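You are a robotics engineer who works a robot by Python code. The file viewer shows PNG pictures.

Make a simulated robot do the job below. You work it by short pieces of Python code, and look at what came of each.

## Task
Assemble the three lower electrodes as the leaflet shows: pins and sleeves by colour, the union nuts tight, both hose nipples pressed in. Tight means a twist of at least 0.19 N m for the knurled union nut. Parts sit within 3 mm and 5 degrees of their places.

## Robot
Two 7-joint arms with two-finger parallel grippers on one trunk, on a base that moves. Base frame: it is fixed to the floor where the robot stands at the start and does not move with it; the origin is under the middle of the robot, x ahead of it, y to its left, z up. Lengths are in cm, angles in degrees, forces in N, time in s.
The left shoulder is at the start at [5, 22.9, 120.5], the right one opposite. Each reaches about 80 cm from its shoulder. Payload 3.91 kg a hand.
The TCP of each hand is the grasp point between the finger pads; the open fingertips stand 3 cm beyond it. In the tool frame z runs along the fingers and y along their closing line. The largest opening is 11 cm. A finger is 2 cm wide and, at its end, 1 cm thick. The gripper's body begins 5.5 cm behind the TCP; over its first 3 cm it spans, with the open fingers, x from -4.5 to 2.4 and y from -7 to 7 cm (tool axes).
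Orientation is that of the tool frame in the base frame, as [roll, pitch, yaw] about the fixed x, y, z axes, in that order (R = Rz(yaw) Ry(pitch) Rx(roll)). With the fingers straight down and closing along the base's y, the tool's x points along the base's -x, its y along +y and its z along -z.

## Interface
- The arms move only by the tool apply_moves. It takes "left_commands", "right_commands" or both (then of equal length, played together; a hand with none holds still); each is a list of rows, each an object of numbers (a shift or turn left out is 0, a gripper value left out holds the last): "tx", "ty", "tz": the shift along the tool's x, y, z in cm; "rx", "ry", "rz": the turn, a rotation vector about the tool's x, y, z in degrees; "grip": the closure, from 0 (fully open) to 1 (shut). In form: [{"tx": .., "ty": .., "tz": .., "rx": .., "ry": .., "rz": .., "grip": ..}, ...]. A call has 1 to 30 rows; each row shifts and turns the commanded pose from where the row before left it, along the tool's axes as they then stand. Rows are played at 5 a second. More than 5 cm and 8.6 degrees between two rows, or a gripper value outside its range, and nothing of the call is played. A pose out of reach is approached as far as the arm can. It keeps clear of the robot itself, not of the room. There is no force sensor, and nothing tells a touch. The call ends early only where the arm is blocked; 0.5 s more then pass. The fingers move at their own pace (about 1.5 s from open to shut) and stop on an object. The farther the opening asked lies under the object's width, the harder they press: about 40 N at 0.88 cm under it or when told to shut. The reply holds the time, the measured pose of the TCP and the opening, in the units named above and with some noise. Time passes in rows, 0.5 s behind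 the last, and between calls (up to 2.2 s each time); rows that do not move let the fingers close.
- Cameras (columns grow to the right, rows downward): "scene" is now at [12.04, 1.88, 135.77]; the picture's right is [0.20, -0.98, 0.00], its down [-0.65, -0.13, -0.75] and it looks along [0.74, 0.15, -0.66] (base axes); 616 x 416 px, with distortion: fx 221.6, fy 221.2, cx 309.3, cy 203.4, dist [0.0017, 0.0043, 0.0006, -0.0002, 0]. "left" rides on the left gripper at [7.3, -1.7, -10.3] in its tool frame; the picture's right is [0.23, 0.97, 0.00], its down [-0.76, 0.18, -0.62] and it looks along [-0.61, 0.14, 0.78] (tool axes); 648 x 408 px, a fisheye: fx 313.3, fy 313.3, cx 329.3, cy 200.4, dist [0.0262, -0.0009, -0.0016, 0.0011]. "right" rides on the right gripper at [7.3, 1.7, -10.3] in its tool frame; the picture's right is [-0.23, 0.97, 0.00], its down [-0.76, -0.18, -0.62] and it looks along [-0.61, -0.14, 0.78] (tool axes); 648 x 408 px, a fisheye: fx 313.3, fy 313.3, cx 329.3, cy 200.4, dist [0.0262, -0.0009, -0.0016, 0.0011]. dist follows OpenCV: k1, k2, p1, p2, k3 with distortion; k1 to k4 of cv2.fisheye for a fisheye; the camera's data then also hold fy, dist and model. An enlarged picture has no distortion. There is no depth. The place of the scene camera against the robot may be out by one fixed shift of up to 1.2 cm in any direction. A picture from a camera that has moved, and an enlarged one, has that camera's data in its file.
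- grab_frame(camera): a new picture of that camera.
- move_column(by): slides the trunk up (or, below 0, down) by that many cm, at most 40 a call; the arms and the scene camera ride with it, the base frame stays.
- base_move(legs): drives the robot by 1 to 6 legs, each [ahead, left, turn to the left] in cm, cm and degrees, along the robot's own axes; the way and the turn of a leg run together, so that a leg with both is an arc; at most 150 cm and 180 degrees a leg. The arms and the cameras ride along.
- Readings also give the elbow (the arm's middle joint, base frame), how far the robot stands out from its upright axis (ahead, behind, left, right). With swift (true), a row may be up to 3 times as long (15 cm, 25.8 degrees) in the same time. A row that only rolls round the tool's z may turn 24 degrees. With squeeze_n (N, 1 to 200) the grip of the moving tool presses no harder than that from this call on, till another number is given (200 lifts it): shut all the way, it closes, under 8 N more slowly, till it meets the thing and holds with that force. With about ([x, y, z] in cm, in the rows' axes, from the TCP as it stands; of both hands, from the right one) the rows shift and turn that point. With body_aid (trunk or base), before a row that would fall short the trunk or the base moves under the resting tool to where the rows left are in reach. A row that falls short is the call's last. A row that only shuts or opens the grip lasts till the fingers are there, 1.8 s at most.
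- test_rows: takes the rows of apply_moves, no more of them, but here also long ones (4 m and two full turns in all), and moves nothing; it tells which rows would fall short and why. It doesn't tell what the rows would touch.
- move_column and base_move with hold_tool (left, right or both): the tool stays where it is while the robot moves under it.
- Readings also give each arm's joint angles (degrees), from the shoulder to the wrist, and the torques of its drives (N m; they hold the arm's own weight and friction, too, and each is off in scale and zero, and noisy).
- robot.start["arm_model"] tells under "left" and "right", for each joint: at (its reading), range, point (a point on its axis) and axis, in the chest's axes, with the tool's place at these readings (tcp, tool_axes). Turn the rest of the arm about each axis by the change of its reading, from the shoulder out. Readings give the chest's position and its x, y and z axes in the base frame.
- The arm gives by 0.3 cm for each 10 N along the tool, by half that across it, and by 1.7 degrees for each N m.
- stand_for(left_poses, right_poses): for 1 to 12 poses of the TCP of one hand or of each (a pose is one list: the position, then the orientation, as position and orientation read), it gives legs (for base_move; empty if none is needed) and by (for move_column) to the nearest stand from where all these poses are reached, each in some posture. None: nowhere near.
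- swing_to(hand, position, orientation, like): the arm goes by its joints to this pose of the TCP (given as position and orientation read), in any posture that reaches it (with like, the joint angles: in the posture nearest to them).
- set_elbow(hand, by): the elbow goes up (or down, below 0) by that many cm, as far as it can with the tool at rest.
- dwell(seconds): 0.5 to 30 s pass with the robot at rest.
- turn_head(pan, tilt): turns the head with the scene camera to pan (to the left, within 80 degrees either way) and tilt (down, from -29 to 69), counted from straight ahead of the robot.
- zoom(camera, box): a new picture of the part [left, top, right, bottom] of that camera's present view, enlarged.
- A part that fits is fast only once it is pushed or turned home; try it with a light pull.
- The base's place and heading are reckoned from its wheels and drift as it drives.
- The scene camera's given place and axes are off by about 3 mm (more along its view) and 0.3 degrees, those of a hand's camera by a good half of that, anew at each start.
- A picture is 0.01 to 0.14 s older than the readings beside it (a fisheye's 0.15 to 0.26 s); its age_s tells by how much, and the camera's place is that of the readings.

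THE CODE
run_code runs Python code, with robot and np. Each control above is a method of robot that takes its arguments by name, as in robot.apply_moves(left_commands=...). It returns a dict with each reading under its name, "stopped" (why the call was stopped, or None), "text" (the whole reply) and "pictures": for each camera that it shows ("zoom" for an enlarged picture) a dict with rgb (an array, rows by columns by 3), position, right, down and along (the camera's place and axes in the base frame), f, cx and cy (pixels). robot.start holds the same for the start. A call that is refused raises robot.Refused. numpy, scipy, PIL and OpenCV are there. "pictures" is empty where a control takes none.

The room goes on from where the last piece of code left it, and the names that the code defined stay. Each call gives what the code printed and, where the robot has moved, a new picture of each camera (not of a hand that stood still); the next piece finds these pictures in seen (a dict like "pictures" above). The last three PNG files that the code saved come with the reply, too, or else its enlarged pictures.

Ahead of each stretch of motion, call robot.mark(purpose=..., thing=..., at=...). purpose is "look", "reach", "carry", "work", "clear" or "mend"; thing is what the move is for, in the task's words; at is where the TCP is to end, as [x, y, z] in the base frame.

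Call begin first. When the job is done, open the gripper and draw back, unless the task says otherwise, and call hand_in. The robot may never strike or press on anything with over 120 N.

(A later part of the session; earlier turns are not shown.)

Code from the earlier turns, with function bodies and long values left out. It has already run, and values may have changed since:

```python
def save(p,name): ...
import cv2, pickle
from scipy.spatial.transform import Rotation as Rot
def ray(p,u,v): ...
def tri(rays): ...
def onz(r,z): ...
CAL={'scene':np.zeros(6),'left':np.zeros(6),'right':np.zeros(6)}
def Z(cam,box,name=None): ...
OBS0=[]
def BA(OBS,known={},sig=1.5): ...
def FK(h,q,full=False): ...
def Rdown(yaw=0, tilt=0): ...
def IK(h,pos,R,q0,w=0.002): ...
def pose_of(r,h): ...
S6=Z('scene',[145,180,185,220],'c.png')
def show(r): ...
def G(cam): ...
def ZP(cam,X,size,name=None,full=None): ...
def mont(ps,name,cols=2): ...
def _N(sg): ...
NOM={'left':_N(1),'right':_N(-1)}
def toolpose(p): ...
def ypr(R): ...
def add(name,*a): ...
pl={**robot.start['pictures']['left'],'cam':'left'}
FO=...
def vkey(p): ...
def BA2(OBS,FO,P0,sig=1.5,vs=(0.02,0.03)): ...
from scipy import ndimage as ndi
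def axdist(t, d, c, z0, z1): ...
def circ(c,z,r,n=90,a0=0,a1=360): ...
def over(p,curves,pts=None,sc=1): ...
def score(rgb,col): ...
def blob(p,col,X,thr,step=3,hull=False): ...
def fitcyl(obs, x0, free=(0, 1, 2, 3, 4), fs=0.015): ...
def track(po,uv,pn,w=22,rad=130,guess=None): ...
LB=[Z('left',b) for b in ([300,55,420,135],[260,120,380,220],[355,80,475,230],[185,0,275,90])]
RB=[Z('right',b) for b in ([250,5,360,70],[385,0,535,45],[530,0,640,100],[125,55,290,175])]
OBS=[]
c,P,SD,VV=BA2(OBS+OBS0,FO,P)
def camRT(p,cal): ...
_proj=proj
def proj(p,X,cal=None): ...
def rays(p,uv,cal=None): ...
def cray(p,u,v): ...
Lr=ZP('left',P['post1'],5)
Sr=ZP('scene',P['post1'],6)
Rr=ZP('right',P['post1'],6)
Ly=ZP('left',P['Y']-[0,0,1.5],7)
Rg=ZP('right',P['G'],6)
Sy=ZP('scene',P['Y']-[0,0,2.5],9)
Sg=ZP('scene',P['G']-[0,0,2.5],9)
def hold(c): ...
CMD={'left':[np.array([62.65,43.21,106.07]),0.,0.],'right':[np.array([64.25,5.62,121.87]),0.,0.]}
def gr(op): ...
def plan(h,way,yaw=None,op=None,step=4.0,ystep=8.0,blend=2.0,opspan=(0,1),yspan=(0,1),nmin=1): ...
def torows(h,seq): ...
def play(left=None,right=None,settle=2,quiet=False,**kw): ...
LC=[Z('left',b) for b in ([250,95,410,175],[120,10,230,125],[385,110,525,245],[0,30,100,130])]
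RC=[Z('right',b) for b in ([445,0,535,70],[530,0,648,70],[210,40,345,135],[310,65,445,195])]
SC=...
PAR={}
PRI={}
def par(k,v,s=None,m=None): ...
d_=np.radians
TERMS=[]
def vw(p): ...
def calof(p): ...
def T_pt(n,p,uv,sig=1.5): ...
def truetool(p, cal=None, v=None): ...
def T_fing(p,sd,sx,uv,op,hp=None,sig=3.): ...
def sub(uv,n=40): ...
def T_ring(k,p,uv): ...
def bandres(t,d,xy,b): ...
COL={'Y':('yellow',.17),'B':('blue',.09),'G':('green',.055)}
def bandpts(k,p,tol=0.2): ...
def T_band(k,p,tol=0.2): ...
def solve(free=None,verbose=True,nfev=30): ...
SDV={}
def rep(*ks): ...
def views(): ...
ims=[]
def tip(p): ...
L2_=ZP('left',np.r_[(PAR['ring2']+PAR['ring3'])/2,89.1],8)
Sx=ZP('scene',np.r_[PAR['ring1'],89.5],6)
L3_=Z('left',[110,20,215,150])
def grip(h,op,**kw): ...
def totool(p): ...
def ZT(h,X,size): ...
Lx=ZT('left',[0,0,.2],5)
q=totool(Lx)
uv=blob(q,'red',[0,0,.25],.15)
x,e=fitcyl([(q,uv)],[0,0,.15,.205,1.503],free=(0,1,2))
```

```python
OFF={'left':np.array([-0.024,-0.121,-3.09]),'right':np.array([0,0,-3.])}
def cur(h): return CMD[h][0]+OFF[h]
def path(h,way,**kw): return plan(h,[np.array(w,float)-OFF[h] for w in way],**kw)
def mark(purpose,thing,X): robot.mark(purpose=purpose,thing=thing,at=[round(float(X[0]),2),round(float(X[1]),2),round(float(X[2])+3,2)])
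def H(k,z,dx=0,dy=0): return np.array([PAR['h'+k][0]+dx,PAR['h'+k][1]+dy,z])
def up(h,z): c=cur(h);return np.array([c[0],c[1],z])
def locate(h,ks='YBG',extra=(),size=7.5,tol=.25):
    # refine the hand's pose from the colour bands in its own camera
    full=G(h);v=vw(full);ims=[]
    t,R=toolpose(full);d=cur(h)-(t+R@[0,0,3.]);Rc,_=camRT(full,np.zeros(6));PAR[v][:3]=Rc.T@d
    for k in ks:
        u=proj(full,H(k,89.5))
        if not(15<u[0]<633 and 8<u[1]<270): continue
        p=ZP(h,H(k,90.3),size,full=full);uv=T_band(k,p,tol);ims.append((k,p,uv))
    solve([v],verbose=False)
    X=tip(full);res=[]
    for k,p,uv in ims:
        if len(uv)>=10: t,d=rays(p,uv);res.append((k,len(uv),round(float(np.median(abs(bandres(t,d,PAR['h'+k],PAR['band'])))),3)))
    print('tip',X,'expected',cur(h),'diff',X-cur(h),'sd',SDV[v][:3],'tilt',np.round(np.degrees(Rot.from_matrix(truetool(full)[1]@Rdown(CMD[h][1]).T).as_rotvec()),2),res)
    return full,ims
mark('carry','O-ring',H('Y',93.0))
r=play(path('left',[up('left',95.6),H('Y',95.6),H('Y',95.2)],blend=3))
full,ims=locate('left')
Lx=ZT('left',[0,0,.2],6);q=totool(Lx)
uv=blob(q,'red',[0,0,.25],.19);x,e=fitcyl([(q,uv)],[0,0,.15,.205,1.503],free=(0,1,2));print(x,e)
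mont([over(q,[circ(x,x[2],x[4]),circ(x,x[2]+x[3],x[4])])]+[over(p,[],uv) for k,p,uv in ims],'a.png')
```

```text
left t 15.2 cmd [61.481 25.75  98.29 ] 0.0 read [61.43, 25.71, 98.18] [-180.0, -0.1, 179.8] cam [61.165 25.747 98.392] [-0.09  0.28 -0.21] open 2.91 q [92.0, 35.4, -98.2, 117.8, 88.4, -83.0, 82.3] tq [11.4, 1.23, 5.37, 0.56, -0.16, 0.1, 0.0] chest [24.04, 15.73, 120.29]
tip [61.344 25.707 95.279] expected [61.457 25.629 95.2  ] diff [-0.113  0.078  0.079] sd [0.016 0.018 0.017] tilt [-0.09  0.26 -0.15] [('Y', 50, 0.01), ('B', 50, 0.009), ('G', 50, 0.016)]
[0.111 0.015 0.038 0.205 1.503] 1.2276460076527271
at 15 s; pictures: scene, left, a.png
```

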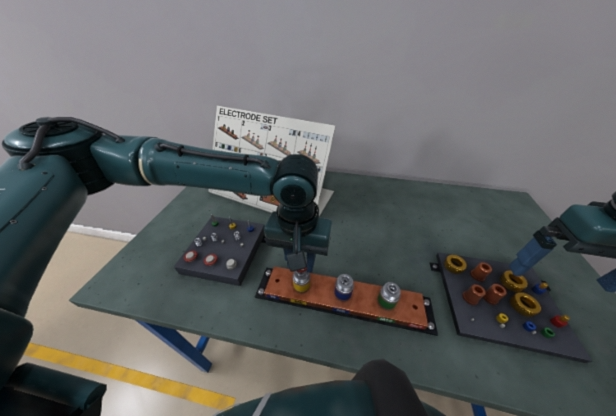

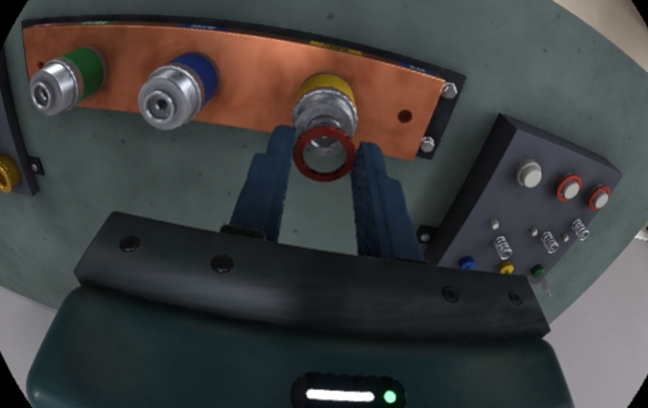

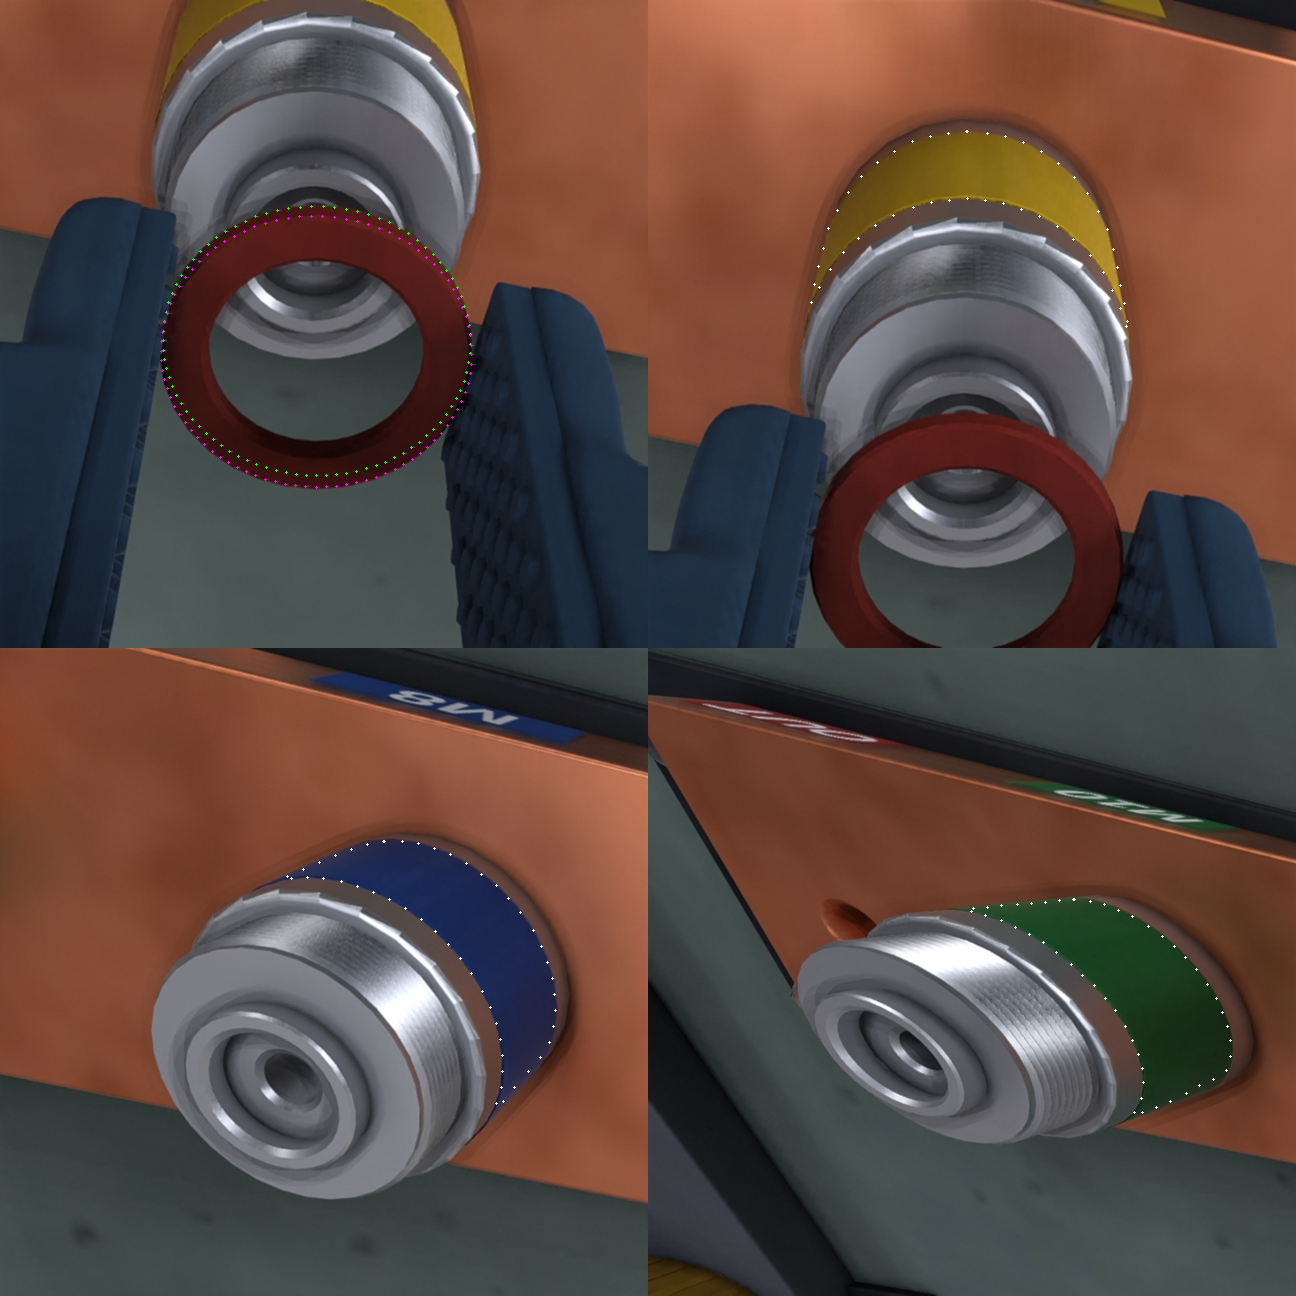

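```python
def snap(p,C,rad=6,sig=1.0,fn=None,minmag=2.0,pol=0):
    uv=proj(p,C);T=np.gradient(uv,axis=0);T/=np.linalg.norm(T,axis=1)[:,None]+1e-9;N=np.c_[T[:,1],-T[:,0]]
    cen=uv.mean(0);N*=np.sign(np.sum(((uv-cen)*N).sum(1)))
    f=p['rgb'].astype(np.float32)
    if fn is not None: f=fn(f)[...,None]
    f=np.atleast_3d(cv2.GaussianBlur(f,(0,0),sig));s=np.arange(-rad-1,rad+1.01,.5);out=[];Hh,W=f.shape[:2]
    for a,n,t in zip(uv,N,T):
        if not(rad<a[0]<W-rad and rad<a[1]<Hh-rad): continue
        pr=np.mean([[ndi.map_coordinates(f[...,c],[a[1]+s*n[1]+k*t[1],a[0]+s*n[0]+k*t[0]],order=1) for c in range(f.shape[2])] for k in (-1.5,0,1.5)],axis=0)
        g=(pr[:,2:]-pr[:,:-2]);g=np.linalg.norm(g,axis=0) if pol==0 else pol*g.sum(0);i=g.argmax()
        if 0<i<len(g)-1 and g[i]>minmag:
            o=s[i+1]+.25*(g[i-1]-g[i+1])/(g[i-1]-2*g[i]+g[i+1]-1e-9);out.append(a+o*n)
    return np.array(out).reshape(-1,2)
def fitcirc(ps,x0,free=(0,1,2,3),rads=(8,4,3),rng=None,**kw):
    x=np.array(x0,float);free=list(free)
    for rad in rads:
        ob=[(p,snap(p,circ(x,x[2],x[3],72,*(rng or (0,355))),rad,**kw)) for p in ps];ob=[o for o in ob if len(o[1])]
        y,e=fitcyl(ob,[x[0],x[1],x[2],0,x[3]],free=[4 if i==3 else i for i in free],fs=.01);x=y[[0,1,2,4]]
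    return x,e,ob
pB=ims[1][1];pG=ims[2][1];pY=ims[0][1]
solve();rep('scene','left','right','fing','band','hY','hB','hG');print(tip(full))
prof={}
for nm,z,rr in (('flat',92.9,1.6),('bossO',93.3,.92),('bossI',93.3,.78)):
    for k,ps in (('B',[pB,SC[3]]),('G',[pG,Sg,Rg]),('Y',[Ly,Sy])):
        x,e,ob=fitcirc(ps,np.r_[PAR['h'+k],z,rr],free=(2,3));print(nm,k,x,round(e,3))
def hold(c): return [circ(c,93.3,.97,50),circ(c,92.9,1.6,70),circ(c,93.3,.76,40),circ(c,92.9,.66,30),circ(c,91.5,1.85,70)]
pB2=ZP('left',H('B',92.7),4.2);pG2=ZP('left',H('G',92.7),3.6)
mont([over(pB2,hold(PAR['hB'])),over(pG2,hold(PAR['hG'])),pB2,pG2],'a.png')
```

```text
its 6 median |r| 0.3553075745864964
scene [-0.811 -0.505 -0.08  -0.058 -0.229  0.062] +- [0.074 0.078 0.079 0.082 0.073 0.056]
left [ 0.27  -0.171  0.092 -0.125 -0.197  0.199] +- [0.02  0.028 0.07  0.074 0.061 0.05 ]
right [-0.018 -0.084 -0.285 -0.129 -0.274 -0.032] +- [0.021 0.03  0.07  0.085 0.062 0.05 ]
fing [-0.022  0.062  0.   ] +- [0.008 0.025 0.02 ]
band [ 1.947 88.144 90.694] +- [0.003 0.078 0.076]
hY [61.413 25.67 ] +- [0.046 0.028]
hB [61.441 16.168] +- [0.047 0.029]
hG [61.467  6.629] +- [0.05  0.033]
[61.281 25.732 95.326]
flat B [61.441 16.168 92.798  1.604] 0.004
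flat G [61.467  6.629 92.809  1.603] 0.01
flat Y [61.413 25.67  92.808  1.599] 0.007
bossO B [61.441 16.168 93.229  0.99 ] 0.007
bossO G [61.467  6.629 93.201  0.97 ] 0.017
bossO Y [61.413 25.67  93.247  0.988] 0.012
bossI B [61.441 16.168 93.179  0.757] 0.008
bossI G [61.467  6.629 93.154  0.778] 0.017
bossI Y [61.413 25.67  93.304  0.815] 0.004
at 15 s; pictures: a.png
```

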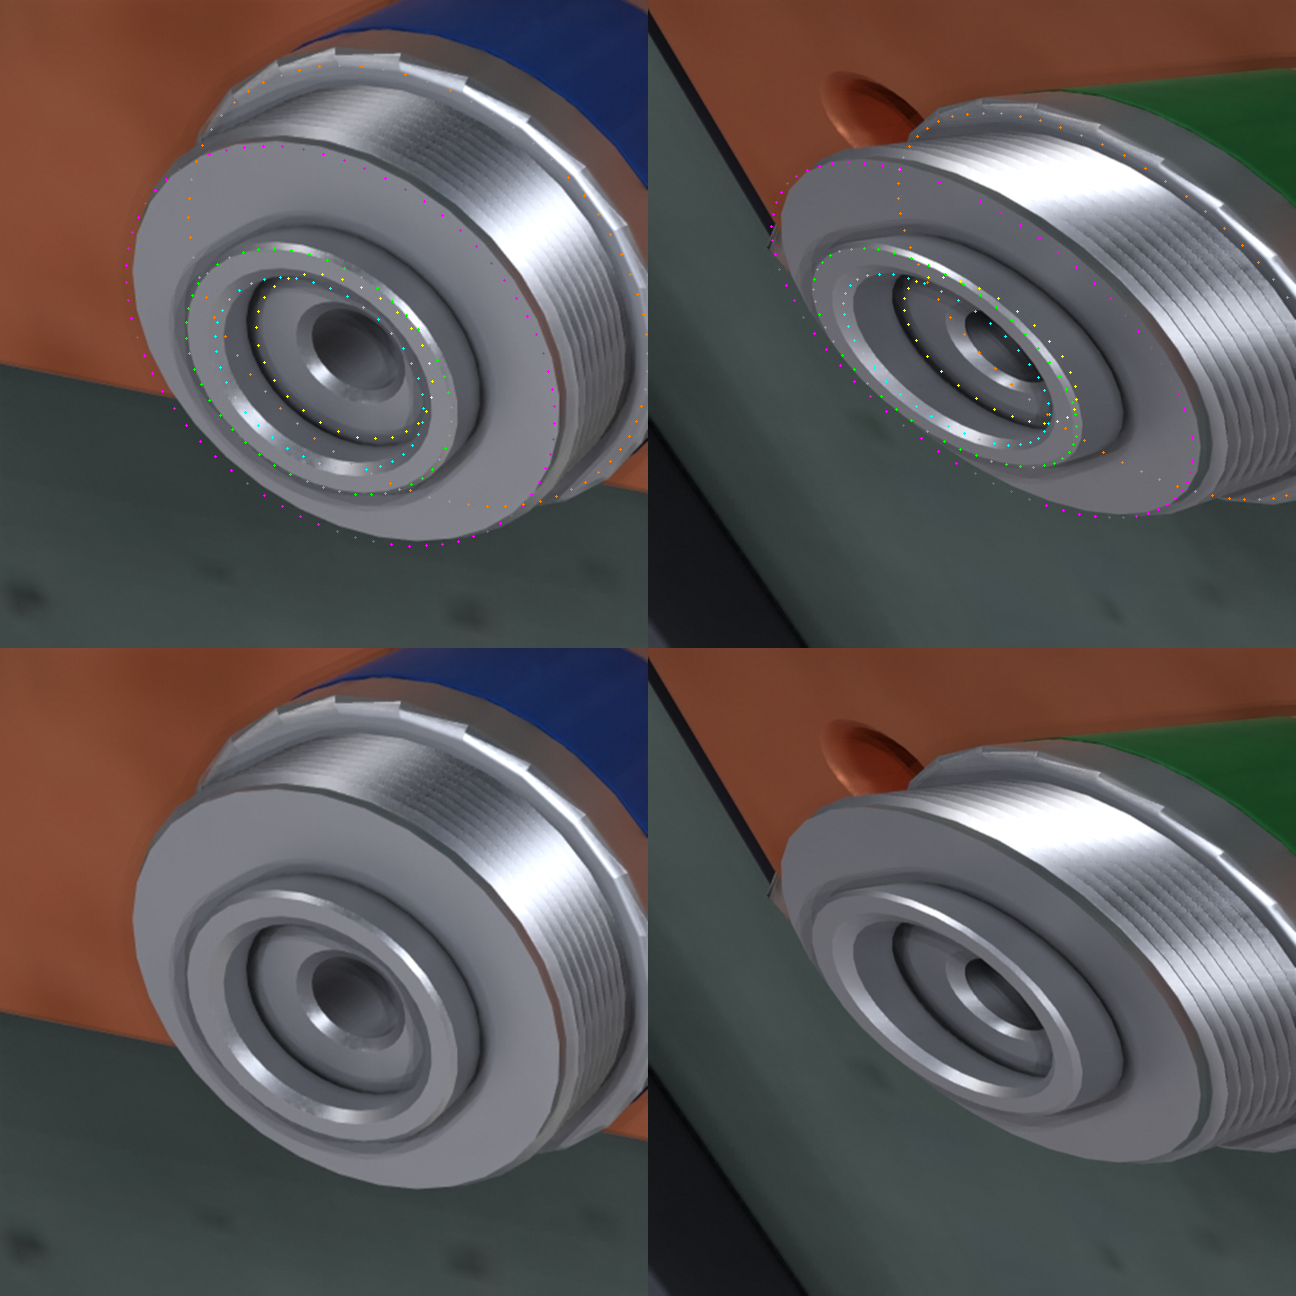

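```python
from scipy.spatial import ConvexHull
def silcurve(p,x,n=120):
    C=np.r_[circ(x,x[2],x[4],n,0,357),circ(x,x[2]+x[3],x[4],n,0,357)]
    hv=ConvexHull(proj(p,C)).vertices;D=C[np.r_[hv,hv[0]]]
    uv=proj(p,D);S=np.r_[0,np.cumsum(np.linalg.norm(np.diff(uv,axis=0),axis=1))];s=np.linspace(0,S[-1],n,endpoint=False)
    return np.c_[[np.interp(s,S,D[:,j]) for j in range(3)]].T
def fitsil(ps,x0,free=(0,1,2),rads=(10,5,3),keep=None,**kw):
    x=np.array(x0,float)
    for rad in rads:
        ob=[(p,snap(p,silcurve(p,x),rad,**kw)) for p in ps]
        if keep: ob=[(p,uv[keep(p,uv)]) for p,uv in ob]
        x,e=fitcyl([o for o in ob if len(o[1])],x,free=free,fs=.01)
    return x,e,ob
redfn=lambda f:(f[...,0]-1.0*f[...,1])/(f.sum(2)+20)*200
Lx=ZT('left',[0,0,.2],5);q=totool(Lx)
xr,e,ob=fitsil([q],[.05,0,.15,.205,1.503],fn=redfn,pol=-1);print(xr,e)
xi,e,ob2=fitcirc([q],[xr[0],xr[1],xr[2]+.2,1.08],free=(3,),rng=(-60,60),rads=(8,3));print(xi,e)
xi,e,ob2=fitcirc([q],[xr[0],xr[1],xr[2]+.2,1.08],free=(3,),rng=(120,240),rads=(8,3));print(xi,e)
def topart(p,x):  # tip-frame point -> base frame
    t,R=truetool(p);return t+R@(np.diag([-1.,1,-1])@np.array(x[:3])+[0,0,3.])
print(topart(full,xr),PAR['hY'])
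mont([over(q,[circ(xr,xr[2]+.205,1.06)],ob[0][1]),q],'a.png')
```

```text
[0.086 0.002 0.097 0.205 1.503] 0.0038201144273459775
[0.086 0.002 0.297 1.139] 0.003540958543382433
[0.086 0.002 0.297 1.05 ] 0.002734660707419123
[61.367 25.734 95.423] [61.413 25.67 ]
at 15 s; pictures: a.png
```

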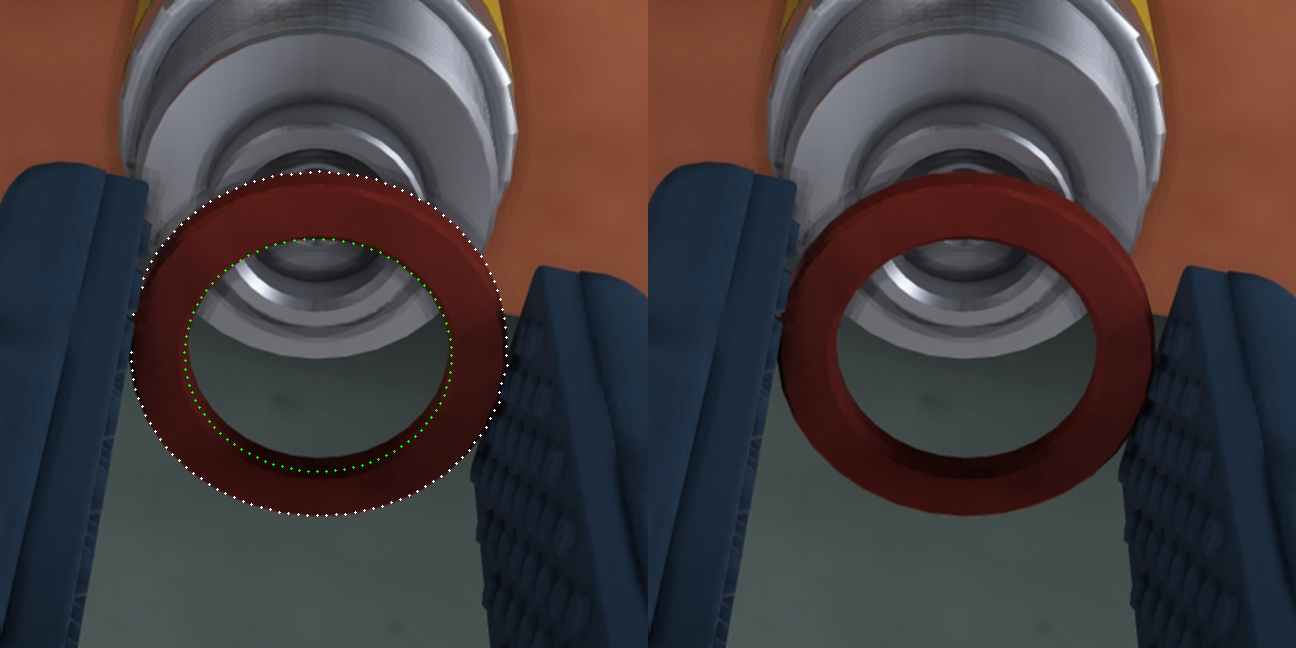

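```python
def reoff(h,p): OFF[h]=tip(p)-CMD[h][0]
reoff('left',full)
inh=np.array([.065,0,.13])
r=play(path('left',[H('Y',93.45,-.065)],nmin=4))
full,ims=locate('left')
Lx=ZT('left',[0,0,.2],5);q=totool(Lx)
xr,e,ob=fitsil([q],[.05,0,.15,.205,1.503],fn=redfn,pol=-1);print(xr,e,topart(full,xr),PAR['hY'])
mont([over(Lx,[circ(PAR['hY'],93.25,1.0),circ(PAR['hY'],92.8,1.6)]),Lx,ZP('scene',H('Y',92.8),6)],'a.png',3)
```

```text
left t 16.5 cmd [61.548 25.687 96.414] 0.0 read [61.44, 25.82, 96.31] [-179.9, -0.2, 179.7] cam [61.453 25.832 96.391] [ 0.01  0.23 -0.15] open 2.91 q [89.9, 35.2, -99.5, 117.2, 85.9, -81.5, 82.2] tq [11.99, 0.46, 5.47, 0.53, -0.05, 0.02, -0.05] chest [24.05, 15.72, 120.29]
tip [61.247 25.68  93.452] expected [61.348 25.67  93.45 ] diff [-0.101  0.01   0.002] sd [0.014 0.016 0.016] tilt [-0.09  0.27 -0.15] [('Y', 50, 0.013), ('B', 50, 0.006), ('G', 50, 0.014)]
[ 0.088 -0.002  0.085  0.205  1.503] 0.0036416068742846086 [61.335 25.677 93.536] [61.413 25.67 ]
at 17 s; pictures: scene, left, a.png
```

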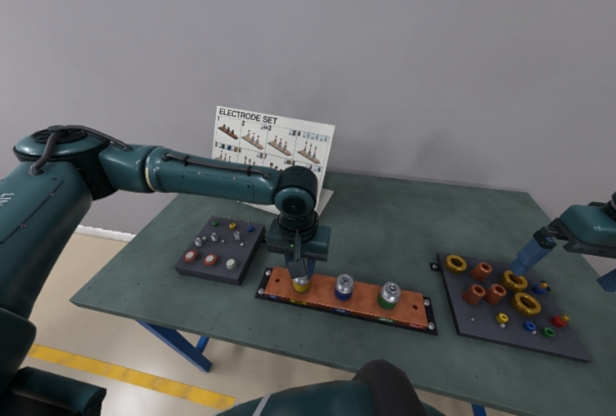

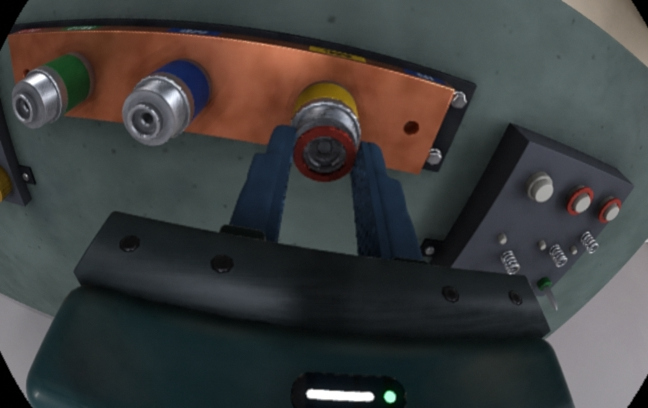

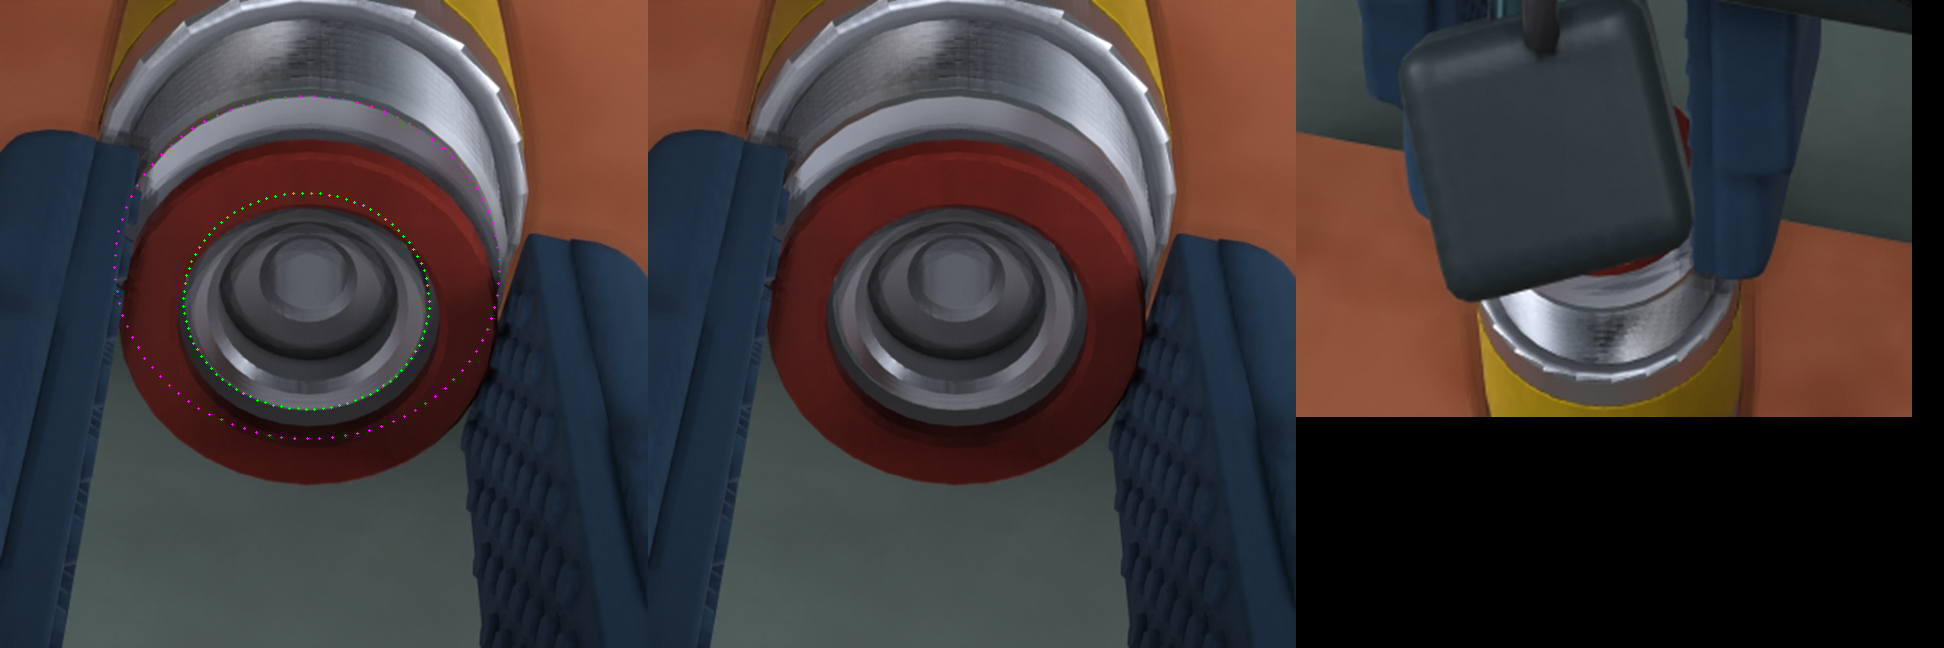

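```python
def steps(h,way,op=None):
    p,y,g=CMD[h];return [(np.array(w,float)-OFF[h],y,g if op is None else gr(op)) for w in way]
reoff('left',full)
r=play(steps('left',[H('Y',93.35,-.075),H('Y',93.2,-.075),H('Y',93.0,-.075),H('Y',92.87,-.075)]))
full,ims=locate('left')
Lx=ZT('left',[0,0,.2],5);q=totool(Lx)
xr,e,ob=fitsil([q],[.05,0,.15,.205,1.503],fn=redfn,pol=-1);print(xr,e,topart(full,xr),PAR['hY'])
mont([over(Lx,[circ(PAR['hY'],93.25,1.0),circ(PAR['hY'],92.8,1.6)]),Lx],'a.png',2)
```

```text
left t 17.8 cmd [61.638 25.677 95.832] 0.0 read [61.38, 25.73, 95.82] [-180.0, -0.1, 179.7] cam [61.459 25.57  95.965] [ 0.01  0.2  -0.17] open 2.91 q [89.4, 35.0, -99.8, 116.8, 85.1, -81.2, 82.2] tq [11.2, 0.03, 4.53, 0.52, -0.1, 0.05, 0.01] chest [24.03, 15.72, 120.3]
tip [61.389 25.628 92.971] expected [61.338 25.67  92.87 ] diff [ 0.051 -0.042  0.101] sd [0.014 0.016 0.016] tilt [ 0.01  0.22 -0.18] [('Y', 50, 0.014), ('B', 50, 0.004), ('G', 50, 0.027)]
[ 0.088 -0.002  0.088  0.205  1.503] 0.003458923039569184 [61.477 25.626 93.058] [61.413 25.67 ]
at 18 s; pictures: scene, left, a.png
```

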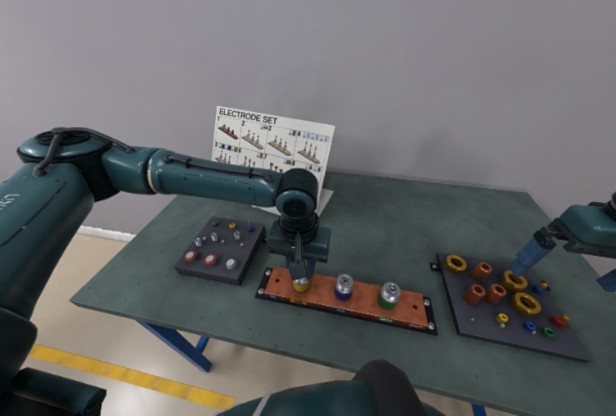

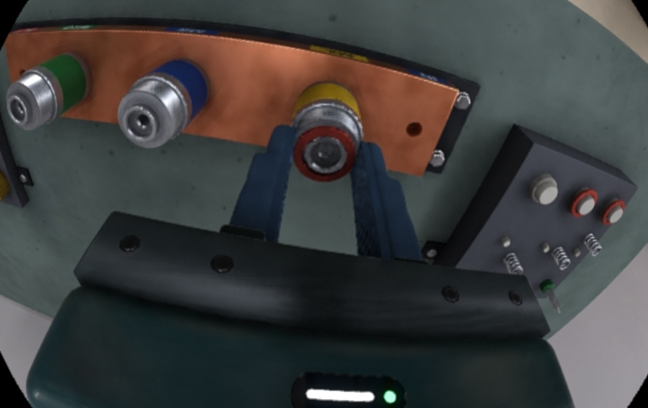

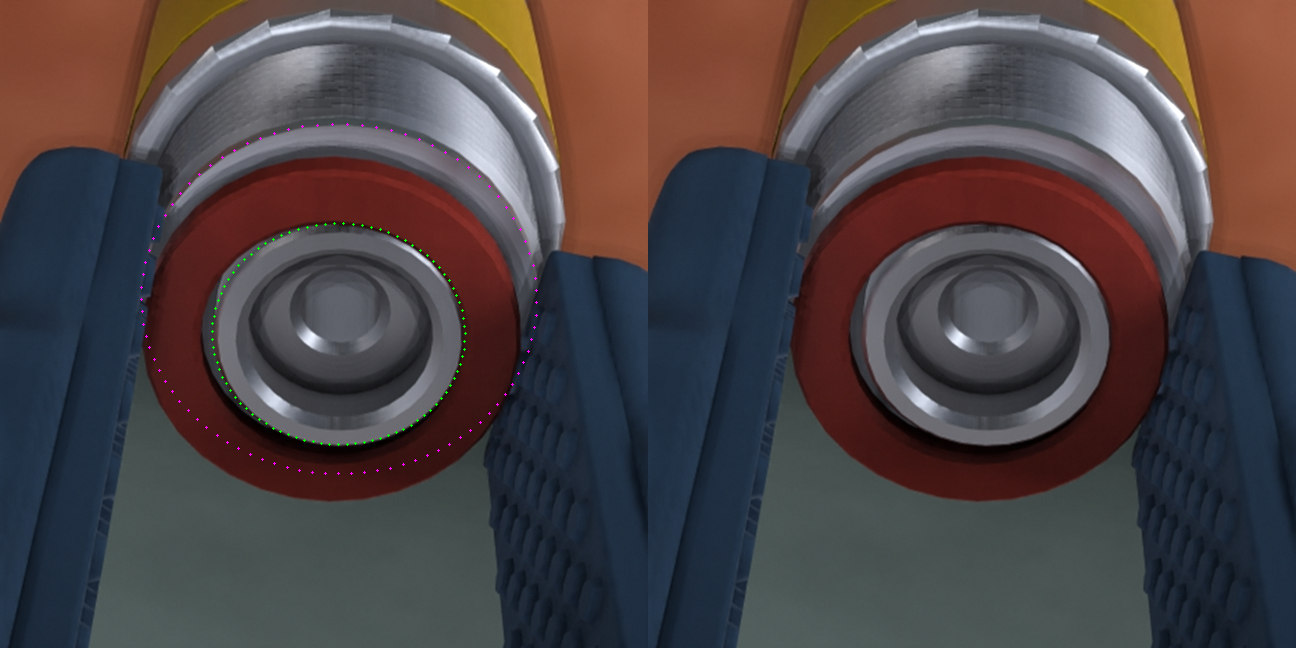

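```python
mark('clear','O-ring',H('Y',92.9))
r=grip('left',4.2,settle=2)
full,ims=locate('left')
Lx=ZT('left',[0,0,.0],5)
xr,e,ob=fitsil([Lx],[*PAR['hY'],92.8,.205,1.503],fn=redfn,pol=-1);print(xr,e,PAR['hY'])
mont([over(Lx,[circ(PAR['hY'],93.0,1.5),circ(PAR['hY'],92.8,1.6)]),Lx],'a.png',2)
```

```text
left t 18.8 cmd [61.638 25.677 95.832] 0.0 read [61.53, 25.59, 95.71] [-180.0, -0.1, 179.7] cam [61.549 25.731 95.745] [ 0.05  0.21 -0.22] open 4.23 q [89.3, 34.9, -99.9, 116.8, 85.0, -81.1, 82.2] tq [12.07, 1.25, 5.49, 0.7, -0.05, 0.03, -0.01] chest [24.05, 15.73, 120.29]
tip [61.395 25.634 92.838] expected [61.338 25.67  92.87 ] diff [ 0.057 -0.036 -0.032] sd [0.014 0.016 0.016] tilt [-0.03  0.23 -0.21] [('Y', 50, 0.015), ('B', 50, 0.005), ('G', 50, 0.027)]
[61.475 25.641 92.793  0.205  1.503] 0.002380281329778189 [61.413 25.67 ]
at 19 s; pictures: scene, left, a.png
```

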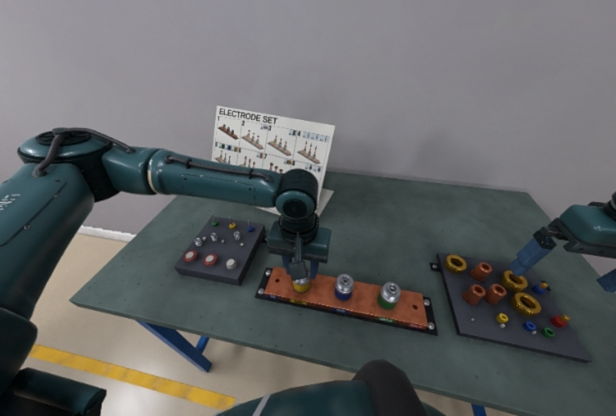

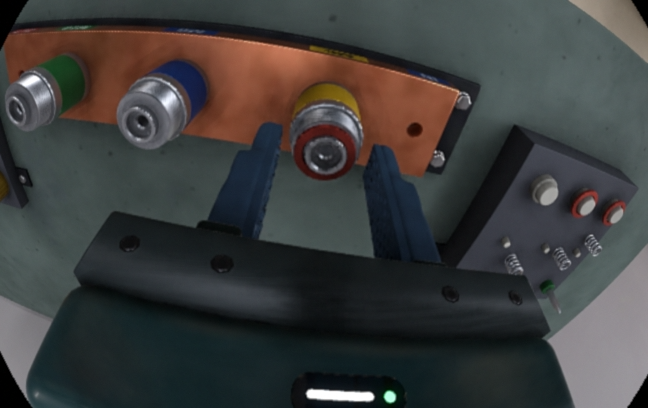

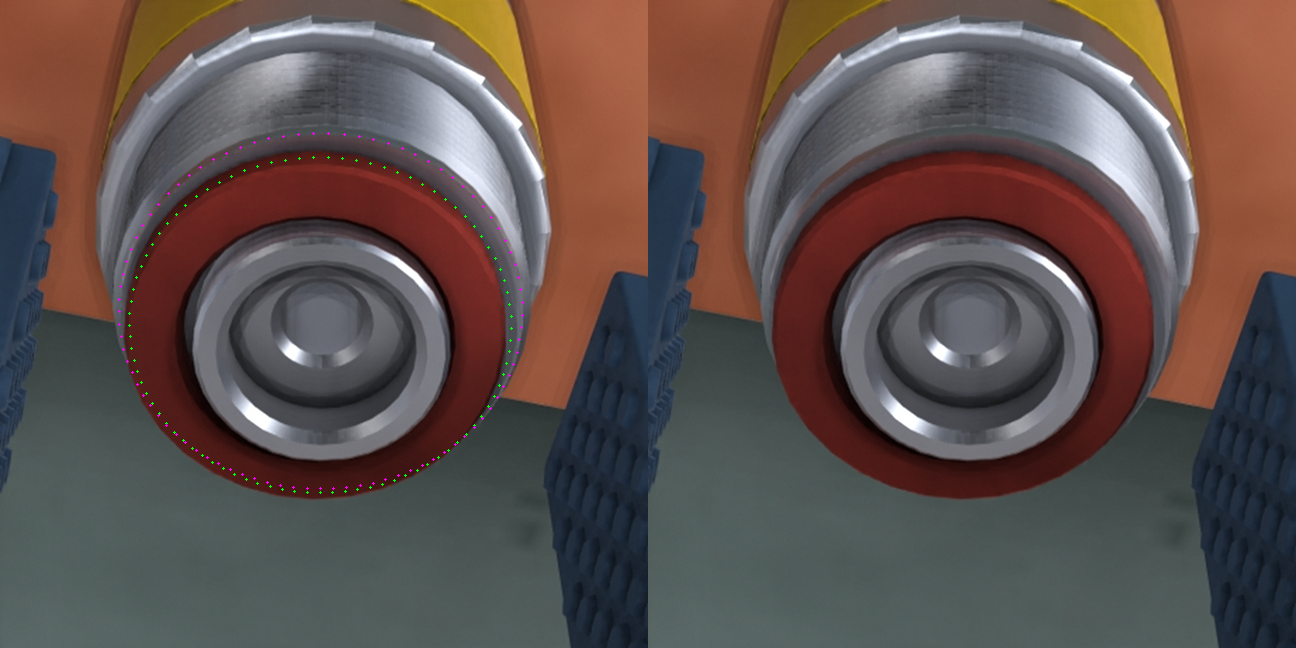

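```python
OFFS={('left','Y'):tip(full)-CMD['left'][0]}
solve();rep('left','band','hY','hB','hG','ring1','ring2','ring3','ringdim')
for T in TERMS:
    if T[2][0]=='ring' and abs(T[2][2]['position'][2]-102.23)<.02: pg=T[2][2]
OFFS['left','tray']=tip(pg)-np.array([62.691,43.736,91.956]);OFFS['left','Y']=tip(full)-CMD['left'][0];print(OFFS)
def ringat(k): return np.r_[PAR['ring'+k],PAR['ringdim'][1]]
def locring(k):
    full=G('left');v=vw(full)
    p=ZP('left',ringat(k),5,full=full);T_ring(k,p,blob(p,'red',ringat(k),0.15))
    if k=='2':
        p2=ZP('left',ringat('3'),5,full=full);T_ring('3',p2,blob(p2,'red',ringat('3'),0.15))
    solve([v],verbose=False);print('tip',tip(p),'expected',cur('left'),'ring',ringat(k),SDV[v][:3]);return p
X=ringat('2')-[0,0,.17]
mark('reach','O-ring',X)
w0=up('left',95.3)-OFF['left'];OFF['left']=OFFS['left','tray'].copy()
r=play(path('left',[w0+OFF['left'],[X[0],X[1],94.5],X],blend=2.5))
p=locring('2');save(p,'a.png')
```

```text
its 12 median |r| 0.37556273493271897
left [ 0.291 -0.22   0.079 -0.316 -0.275  0.123] +- [0.018 0.024 0.069 0.06  0.055 0.047]
band [ 1.931 88.142 90.664] +- [0.003 0.075 0.073]
hY [61.469 25.684] +- [0.043 0.023]
hB [61.505 16.19 ] +- [0.044 0.024]
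hG [61.535  6.647] +- [0.046 0.029]
ring1 [62.677 43.678] +- [0.046 0.033]
ring2 [62.662 49.157] +- [0.048 0.039]
ring3 [62.652 54.632] +- [0.05  0.047]
ringdim [ 1.5   89.041  0.215] +- [0.003 0.074 0.008]
{('left', 'Y'): array([-0.177, -0.023, -3.019]), ('left', 'tray'): array([-0.014, -0.069, -3.083])}
left t 21.7 cmd [62.676 49.226 91.954] 0.0 read [62.55, 49.22, 91.8] [-180.0, -0.1, 179.7] cam [62.591 49.035 91.905] [ 0.02  0.2  -0.22] open 4.23 q [83.8, 72.4, -101.5, 114.3, 81.0, -75.1, 43.2] tq [8.3, 2.66, 5.38, 0.52, -0.03, 0.08, -0.07] chest [24.0, 15.79, 120.5]
tip [62.629 49.163 88.908] expected [62.662 49.157 88.871] ring [62.662 49.157 89.041] [0.016 0.016 0.016]
at 22 s; pictures: scene, left, a.png
```

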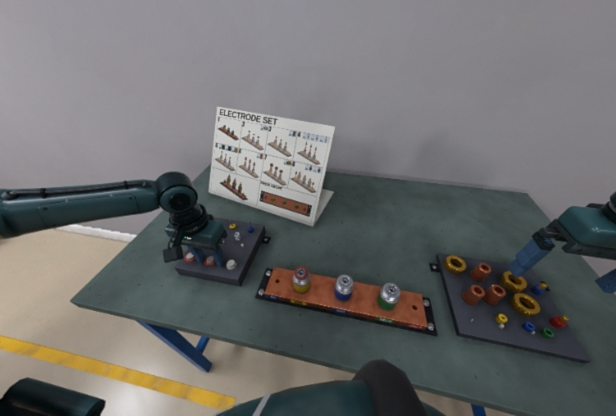

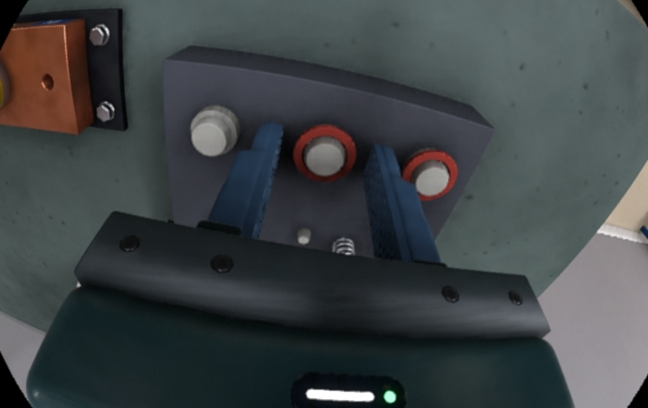

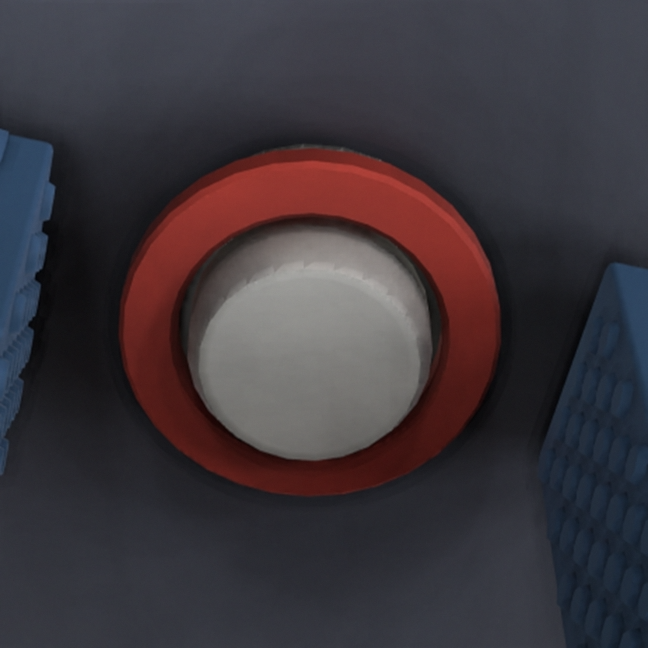

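```python
OFFS['left','tray']=(OFFS['left','tray']+tip(p)-CMD['left'][0])/2
def carry(h,X,zup,key=None,blend=2.0,**kw):
    # lift, cross and come straight down on X (fingertip place)
    w0=up(h,zup)-OFF[h]
    if key is not None: OFF[h]=OFFS.get((h,key),OFFS.get((h,'Y'),OFF[h])).copy()
    return path(h,[w0+OFF[h],[X[0],X[1],zup],X],blend=blend,**kw)
def ringcheck(k):
    full,ims=locate('left')
    Lx=ZT('left',[0,0,.2],5);q=totool(Lx)
    xr,e,ob=fitsil([q],[.05,0,.15,.205,1.503],fn=redfn,pol=-1);X=topart(full,xr);print('in hand',xr,e,'part',X,'err',X[:2]-PAR['h'+k])
    mont([over(Lx,[circ(PAR['h'+k],93.25,1.0),circ(PAR['h'+k],92.8,1.6)],ob[0][1]),Lx],'a.png',2);return full,xr
r=grip('left',0,squeeze_n=10,settle=0,quiet=True);print(r['left_opening'])
mark('carry','O-ring',H('B',92.95))
r=play(carry('left',H('B',93.55,-.07),96.5,'B'))
full,xr=ringcheck('B')
```

```text
2.95
left t 26.9 cmd [61.612 16.213 96.569] 0.0 read [61.51, 16.19, 96.57] [-180.0, -0.1, 179.7] cam [61.465 16.171 96.542] [-0.    0.22 -0.15] open 2.95 q [89.3, 17.1, -98.0, 106.3, 87.2, -82.3, 89.4] tq [12.18, 1.3, 5.57, 0.44, -0.06, 0.06, -0.1] chest [24.12, 15.86, 120.35]
tip [61.333 16.089 93.613] expected [61.435 16.19  93.55 ] diff [-0.102 -0.101  0.063] sd [0.019 0.017 0.011] tilt [-0.01  0.25 -0.16] [('Y', 50, 0.025), ('B', 50, 0.005), ('G', 50, 0.008)]
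in hand [ 0.066 -0.007  0.111  0.205  1.503] 0.004256362887639309 part [61.4   16.082 93.724] err [-0.106 -0.108]
at 27 s; pictures: scene, left, a.png
```

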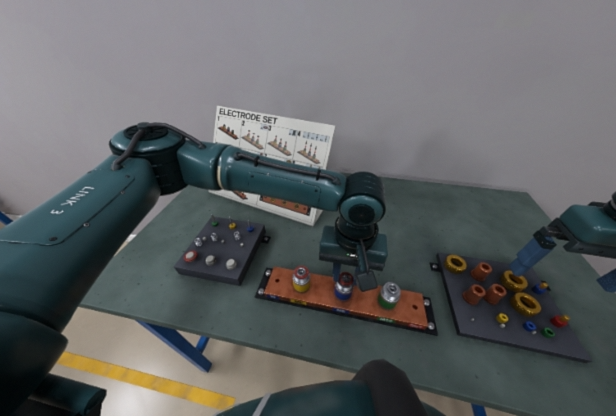

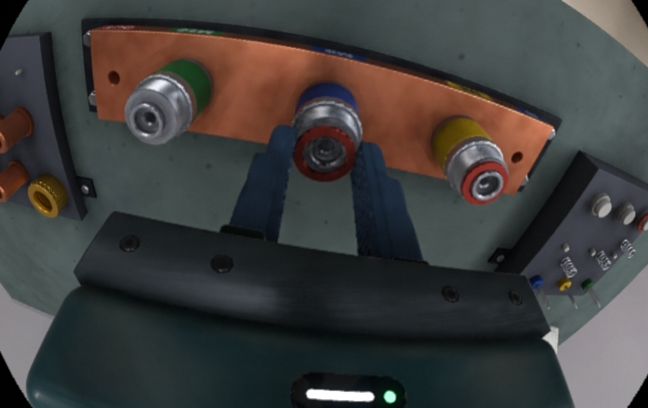

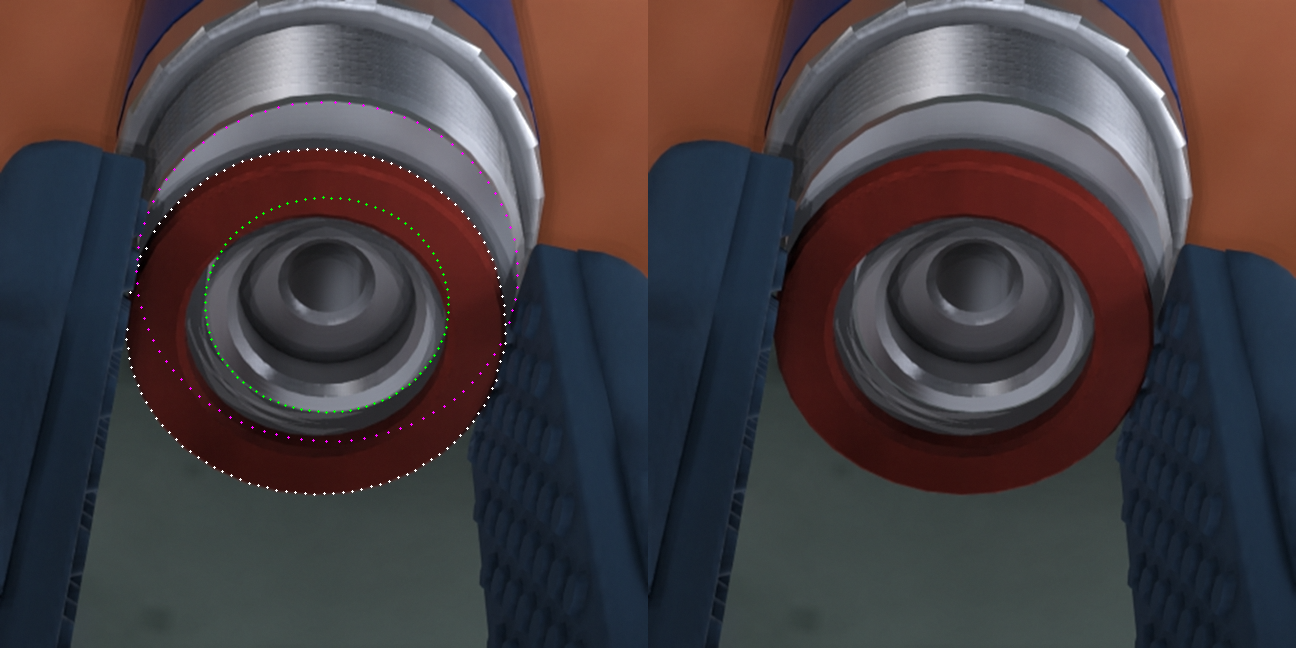

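```python
def finish(h,full,err,zs,gain=(0.8,1.0),**kw):
    reoff(h,full);c=cur(h);xy=c[:2]-np.array(err[:2])*gain
    return play(steps(h,[np.r_[xy,z] for z in zs]),**kw)
r=finish('left',full,[-.106,-.108],[93.5,93.35,93.15,92.93])
full,xr=ringcheck('B')
```

```text
left t 28.2 cmd [61.697 16.321 95.886] 0.0 read [61.41, 16.36, 95.98] [-179.9, -0.1, 179.7] cam [61.49  16.354 95.968] [ 0.04  0.1  -0.27] open 2.95 q [88.8, 17.3, -99.2, 106.3, 86.4, -81.1, 89.2] tq [12.08, 2.23, 5.01, 0.35, -0.13, -0.35, -0.03] chest [24.01, 15.78, 120.63]
tip [61.434 16.264 92.991] expected [61.418 16.197 92.93 ] diff [0.016 0.066 0.061] sd [0.018 0.016 0.01 ] tilt [-0.01  0.12 -0.19] [('Y', 50, 0.024), ('B', 50, 0.006), ('G', 50, 0.007)]
in hand [0.114 0.006 0.025 0.205 1.503] 0.003350897361168892 part [61.548 16.269 93.016] err [0.043 0.08 ]
at 28 s; pictures: scene, left, a.png
```

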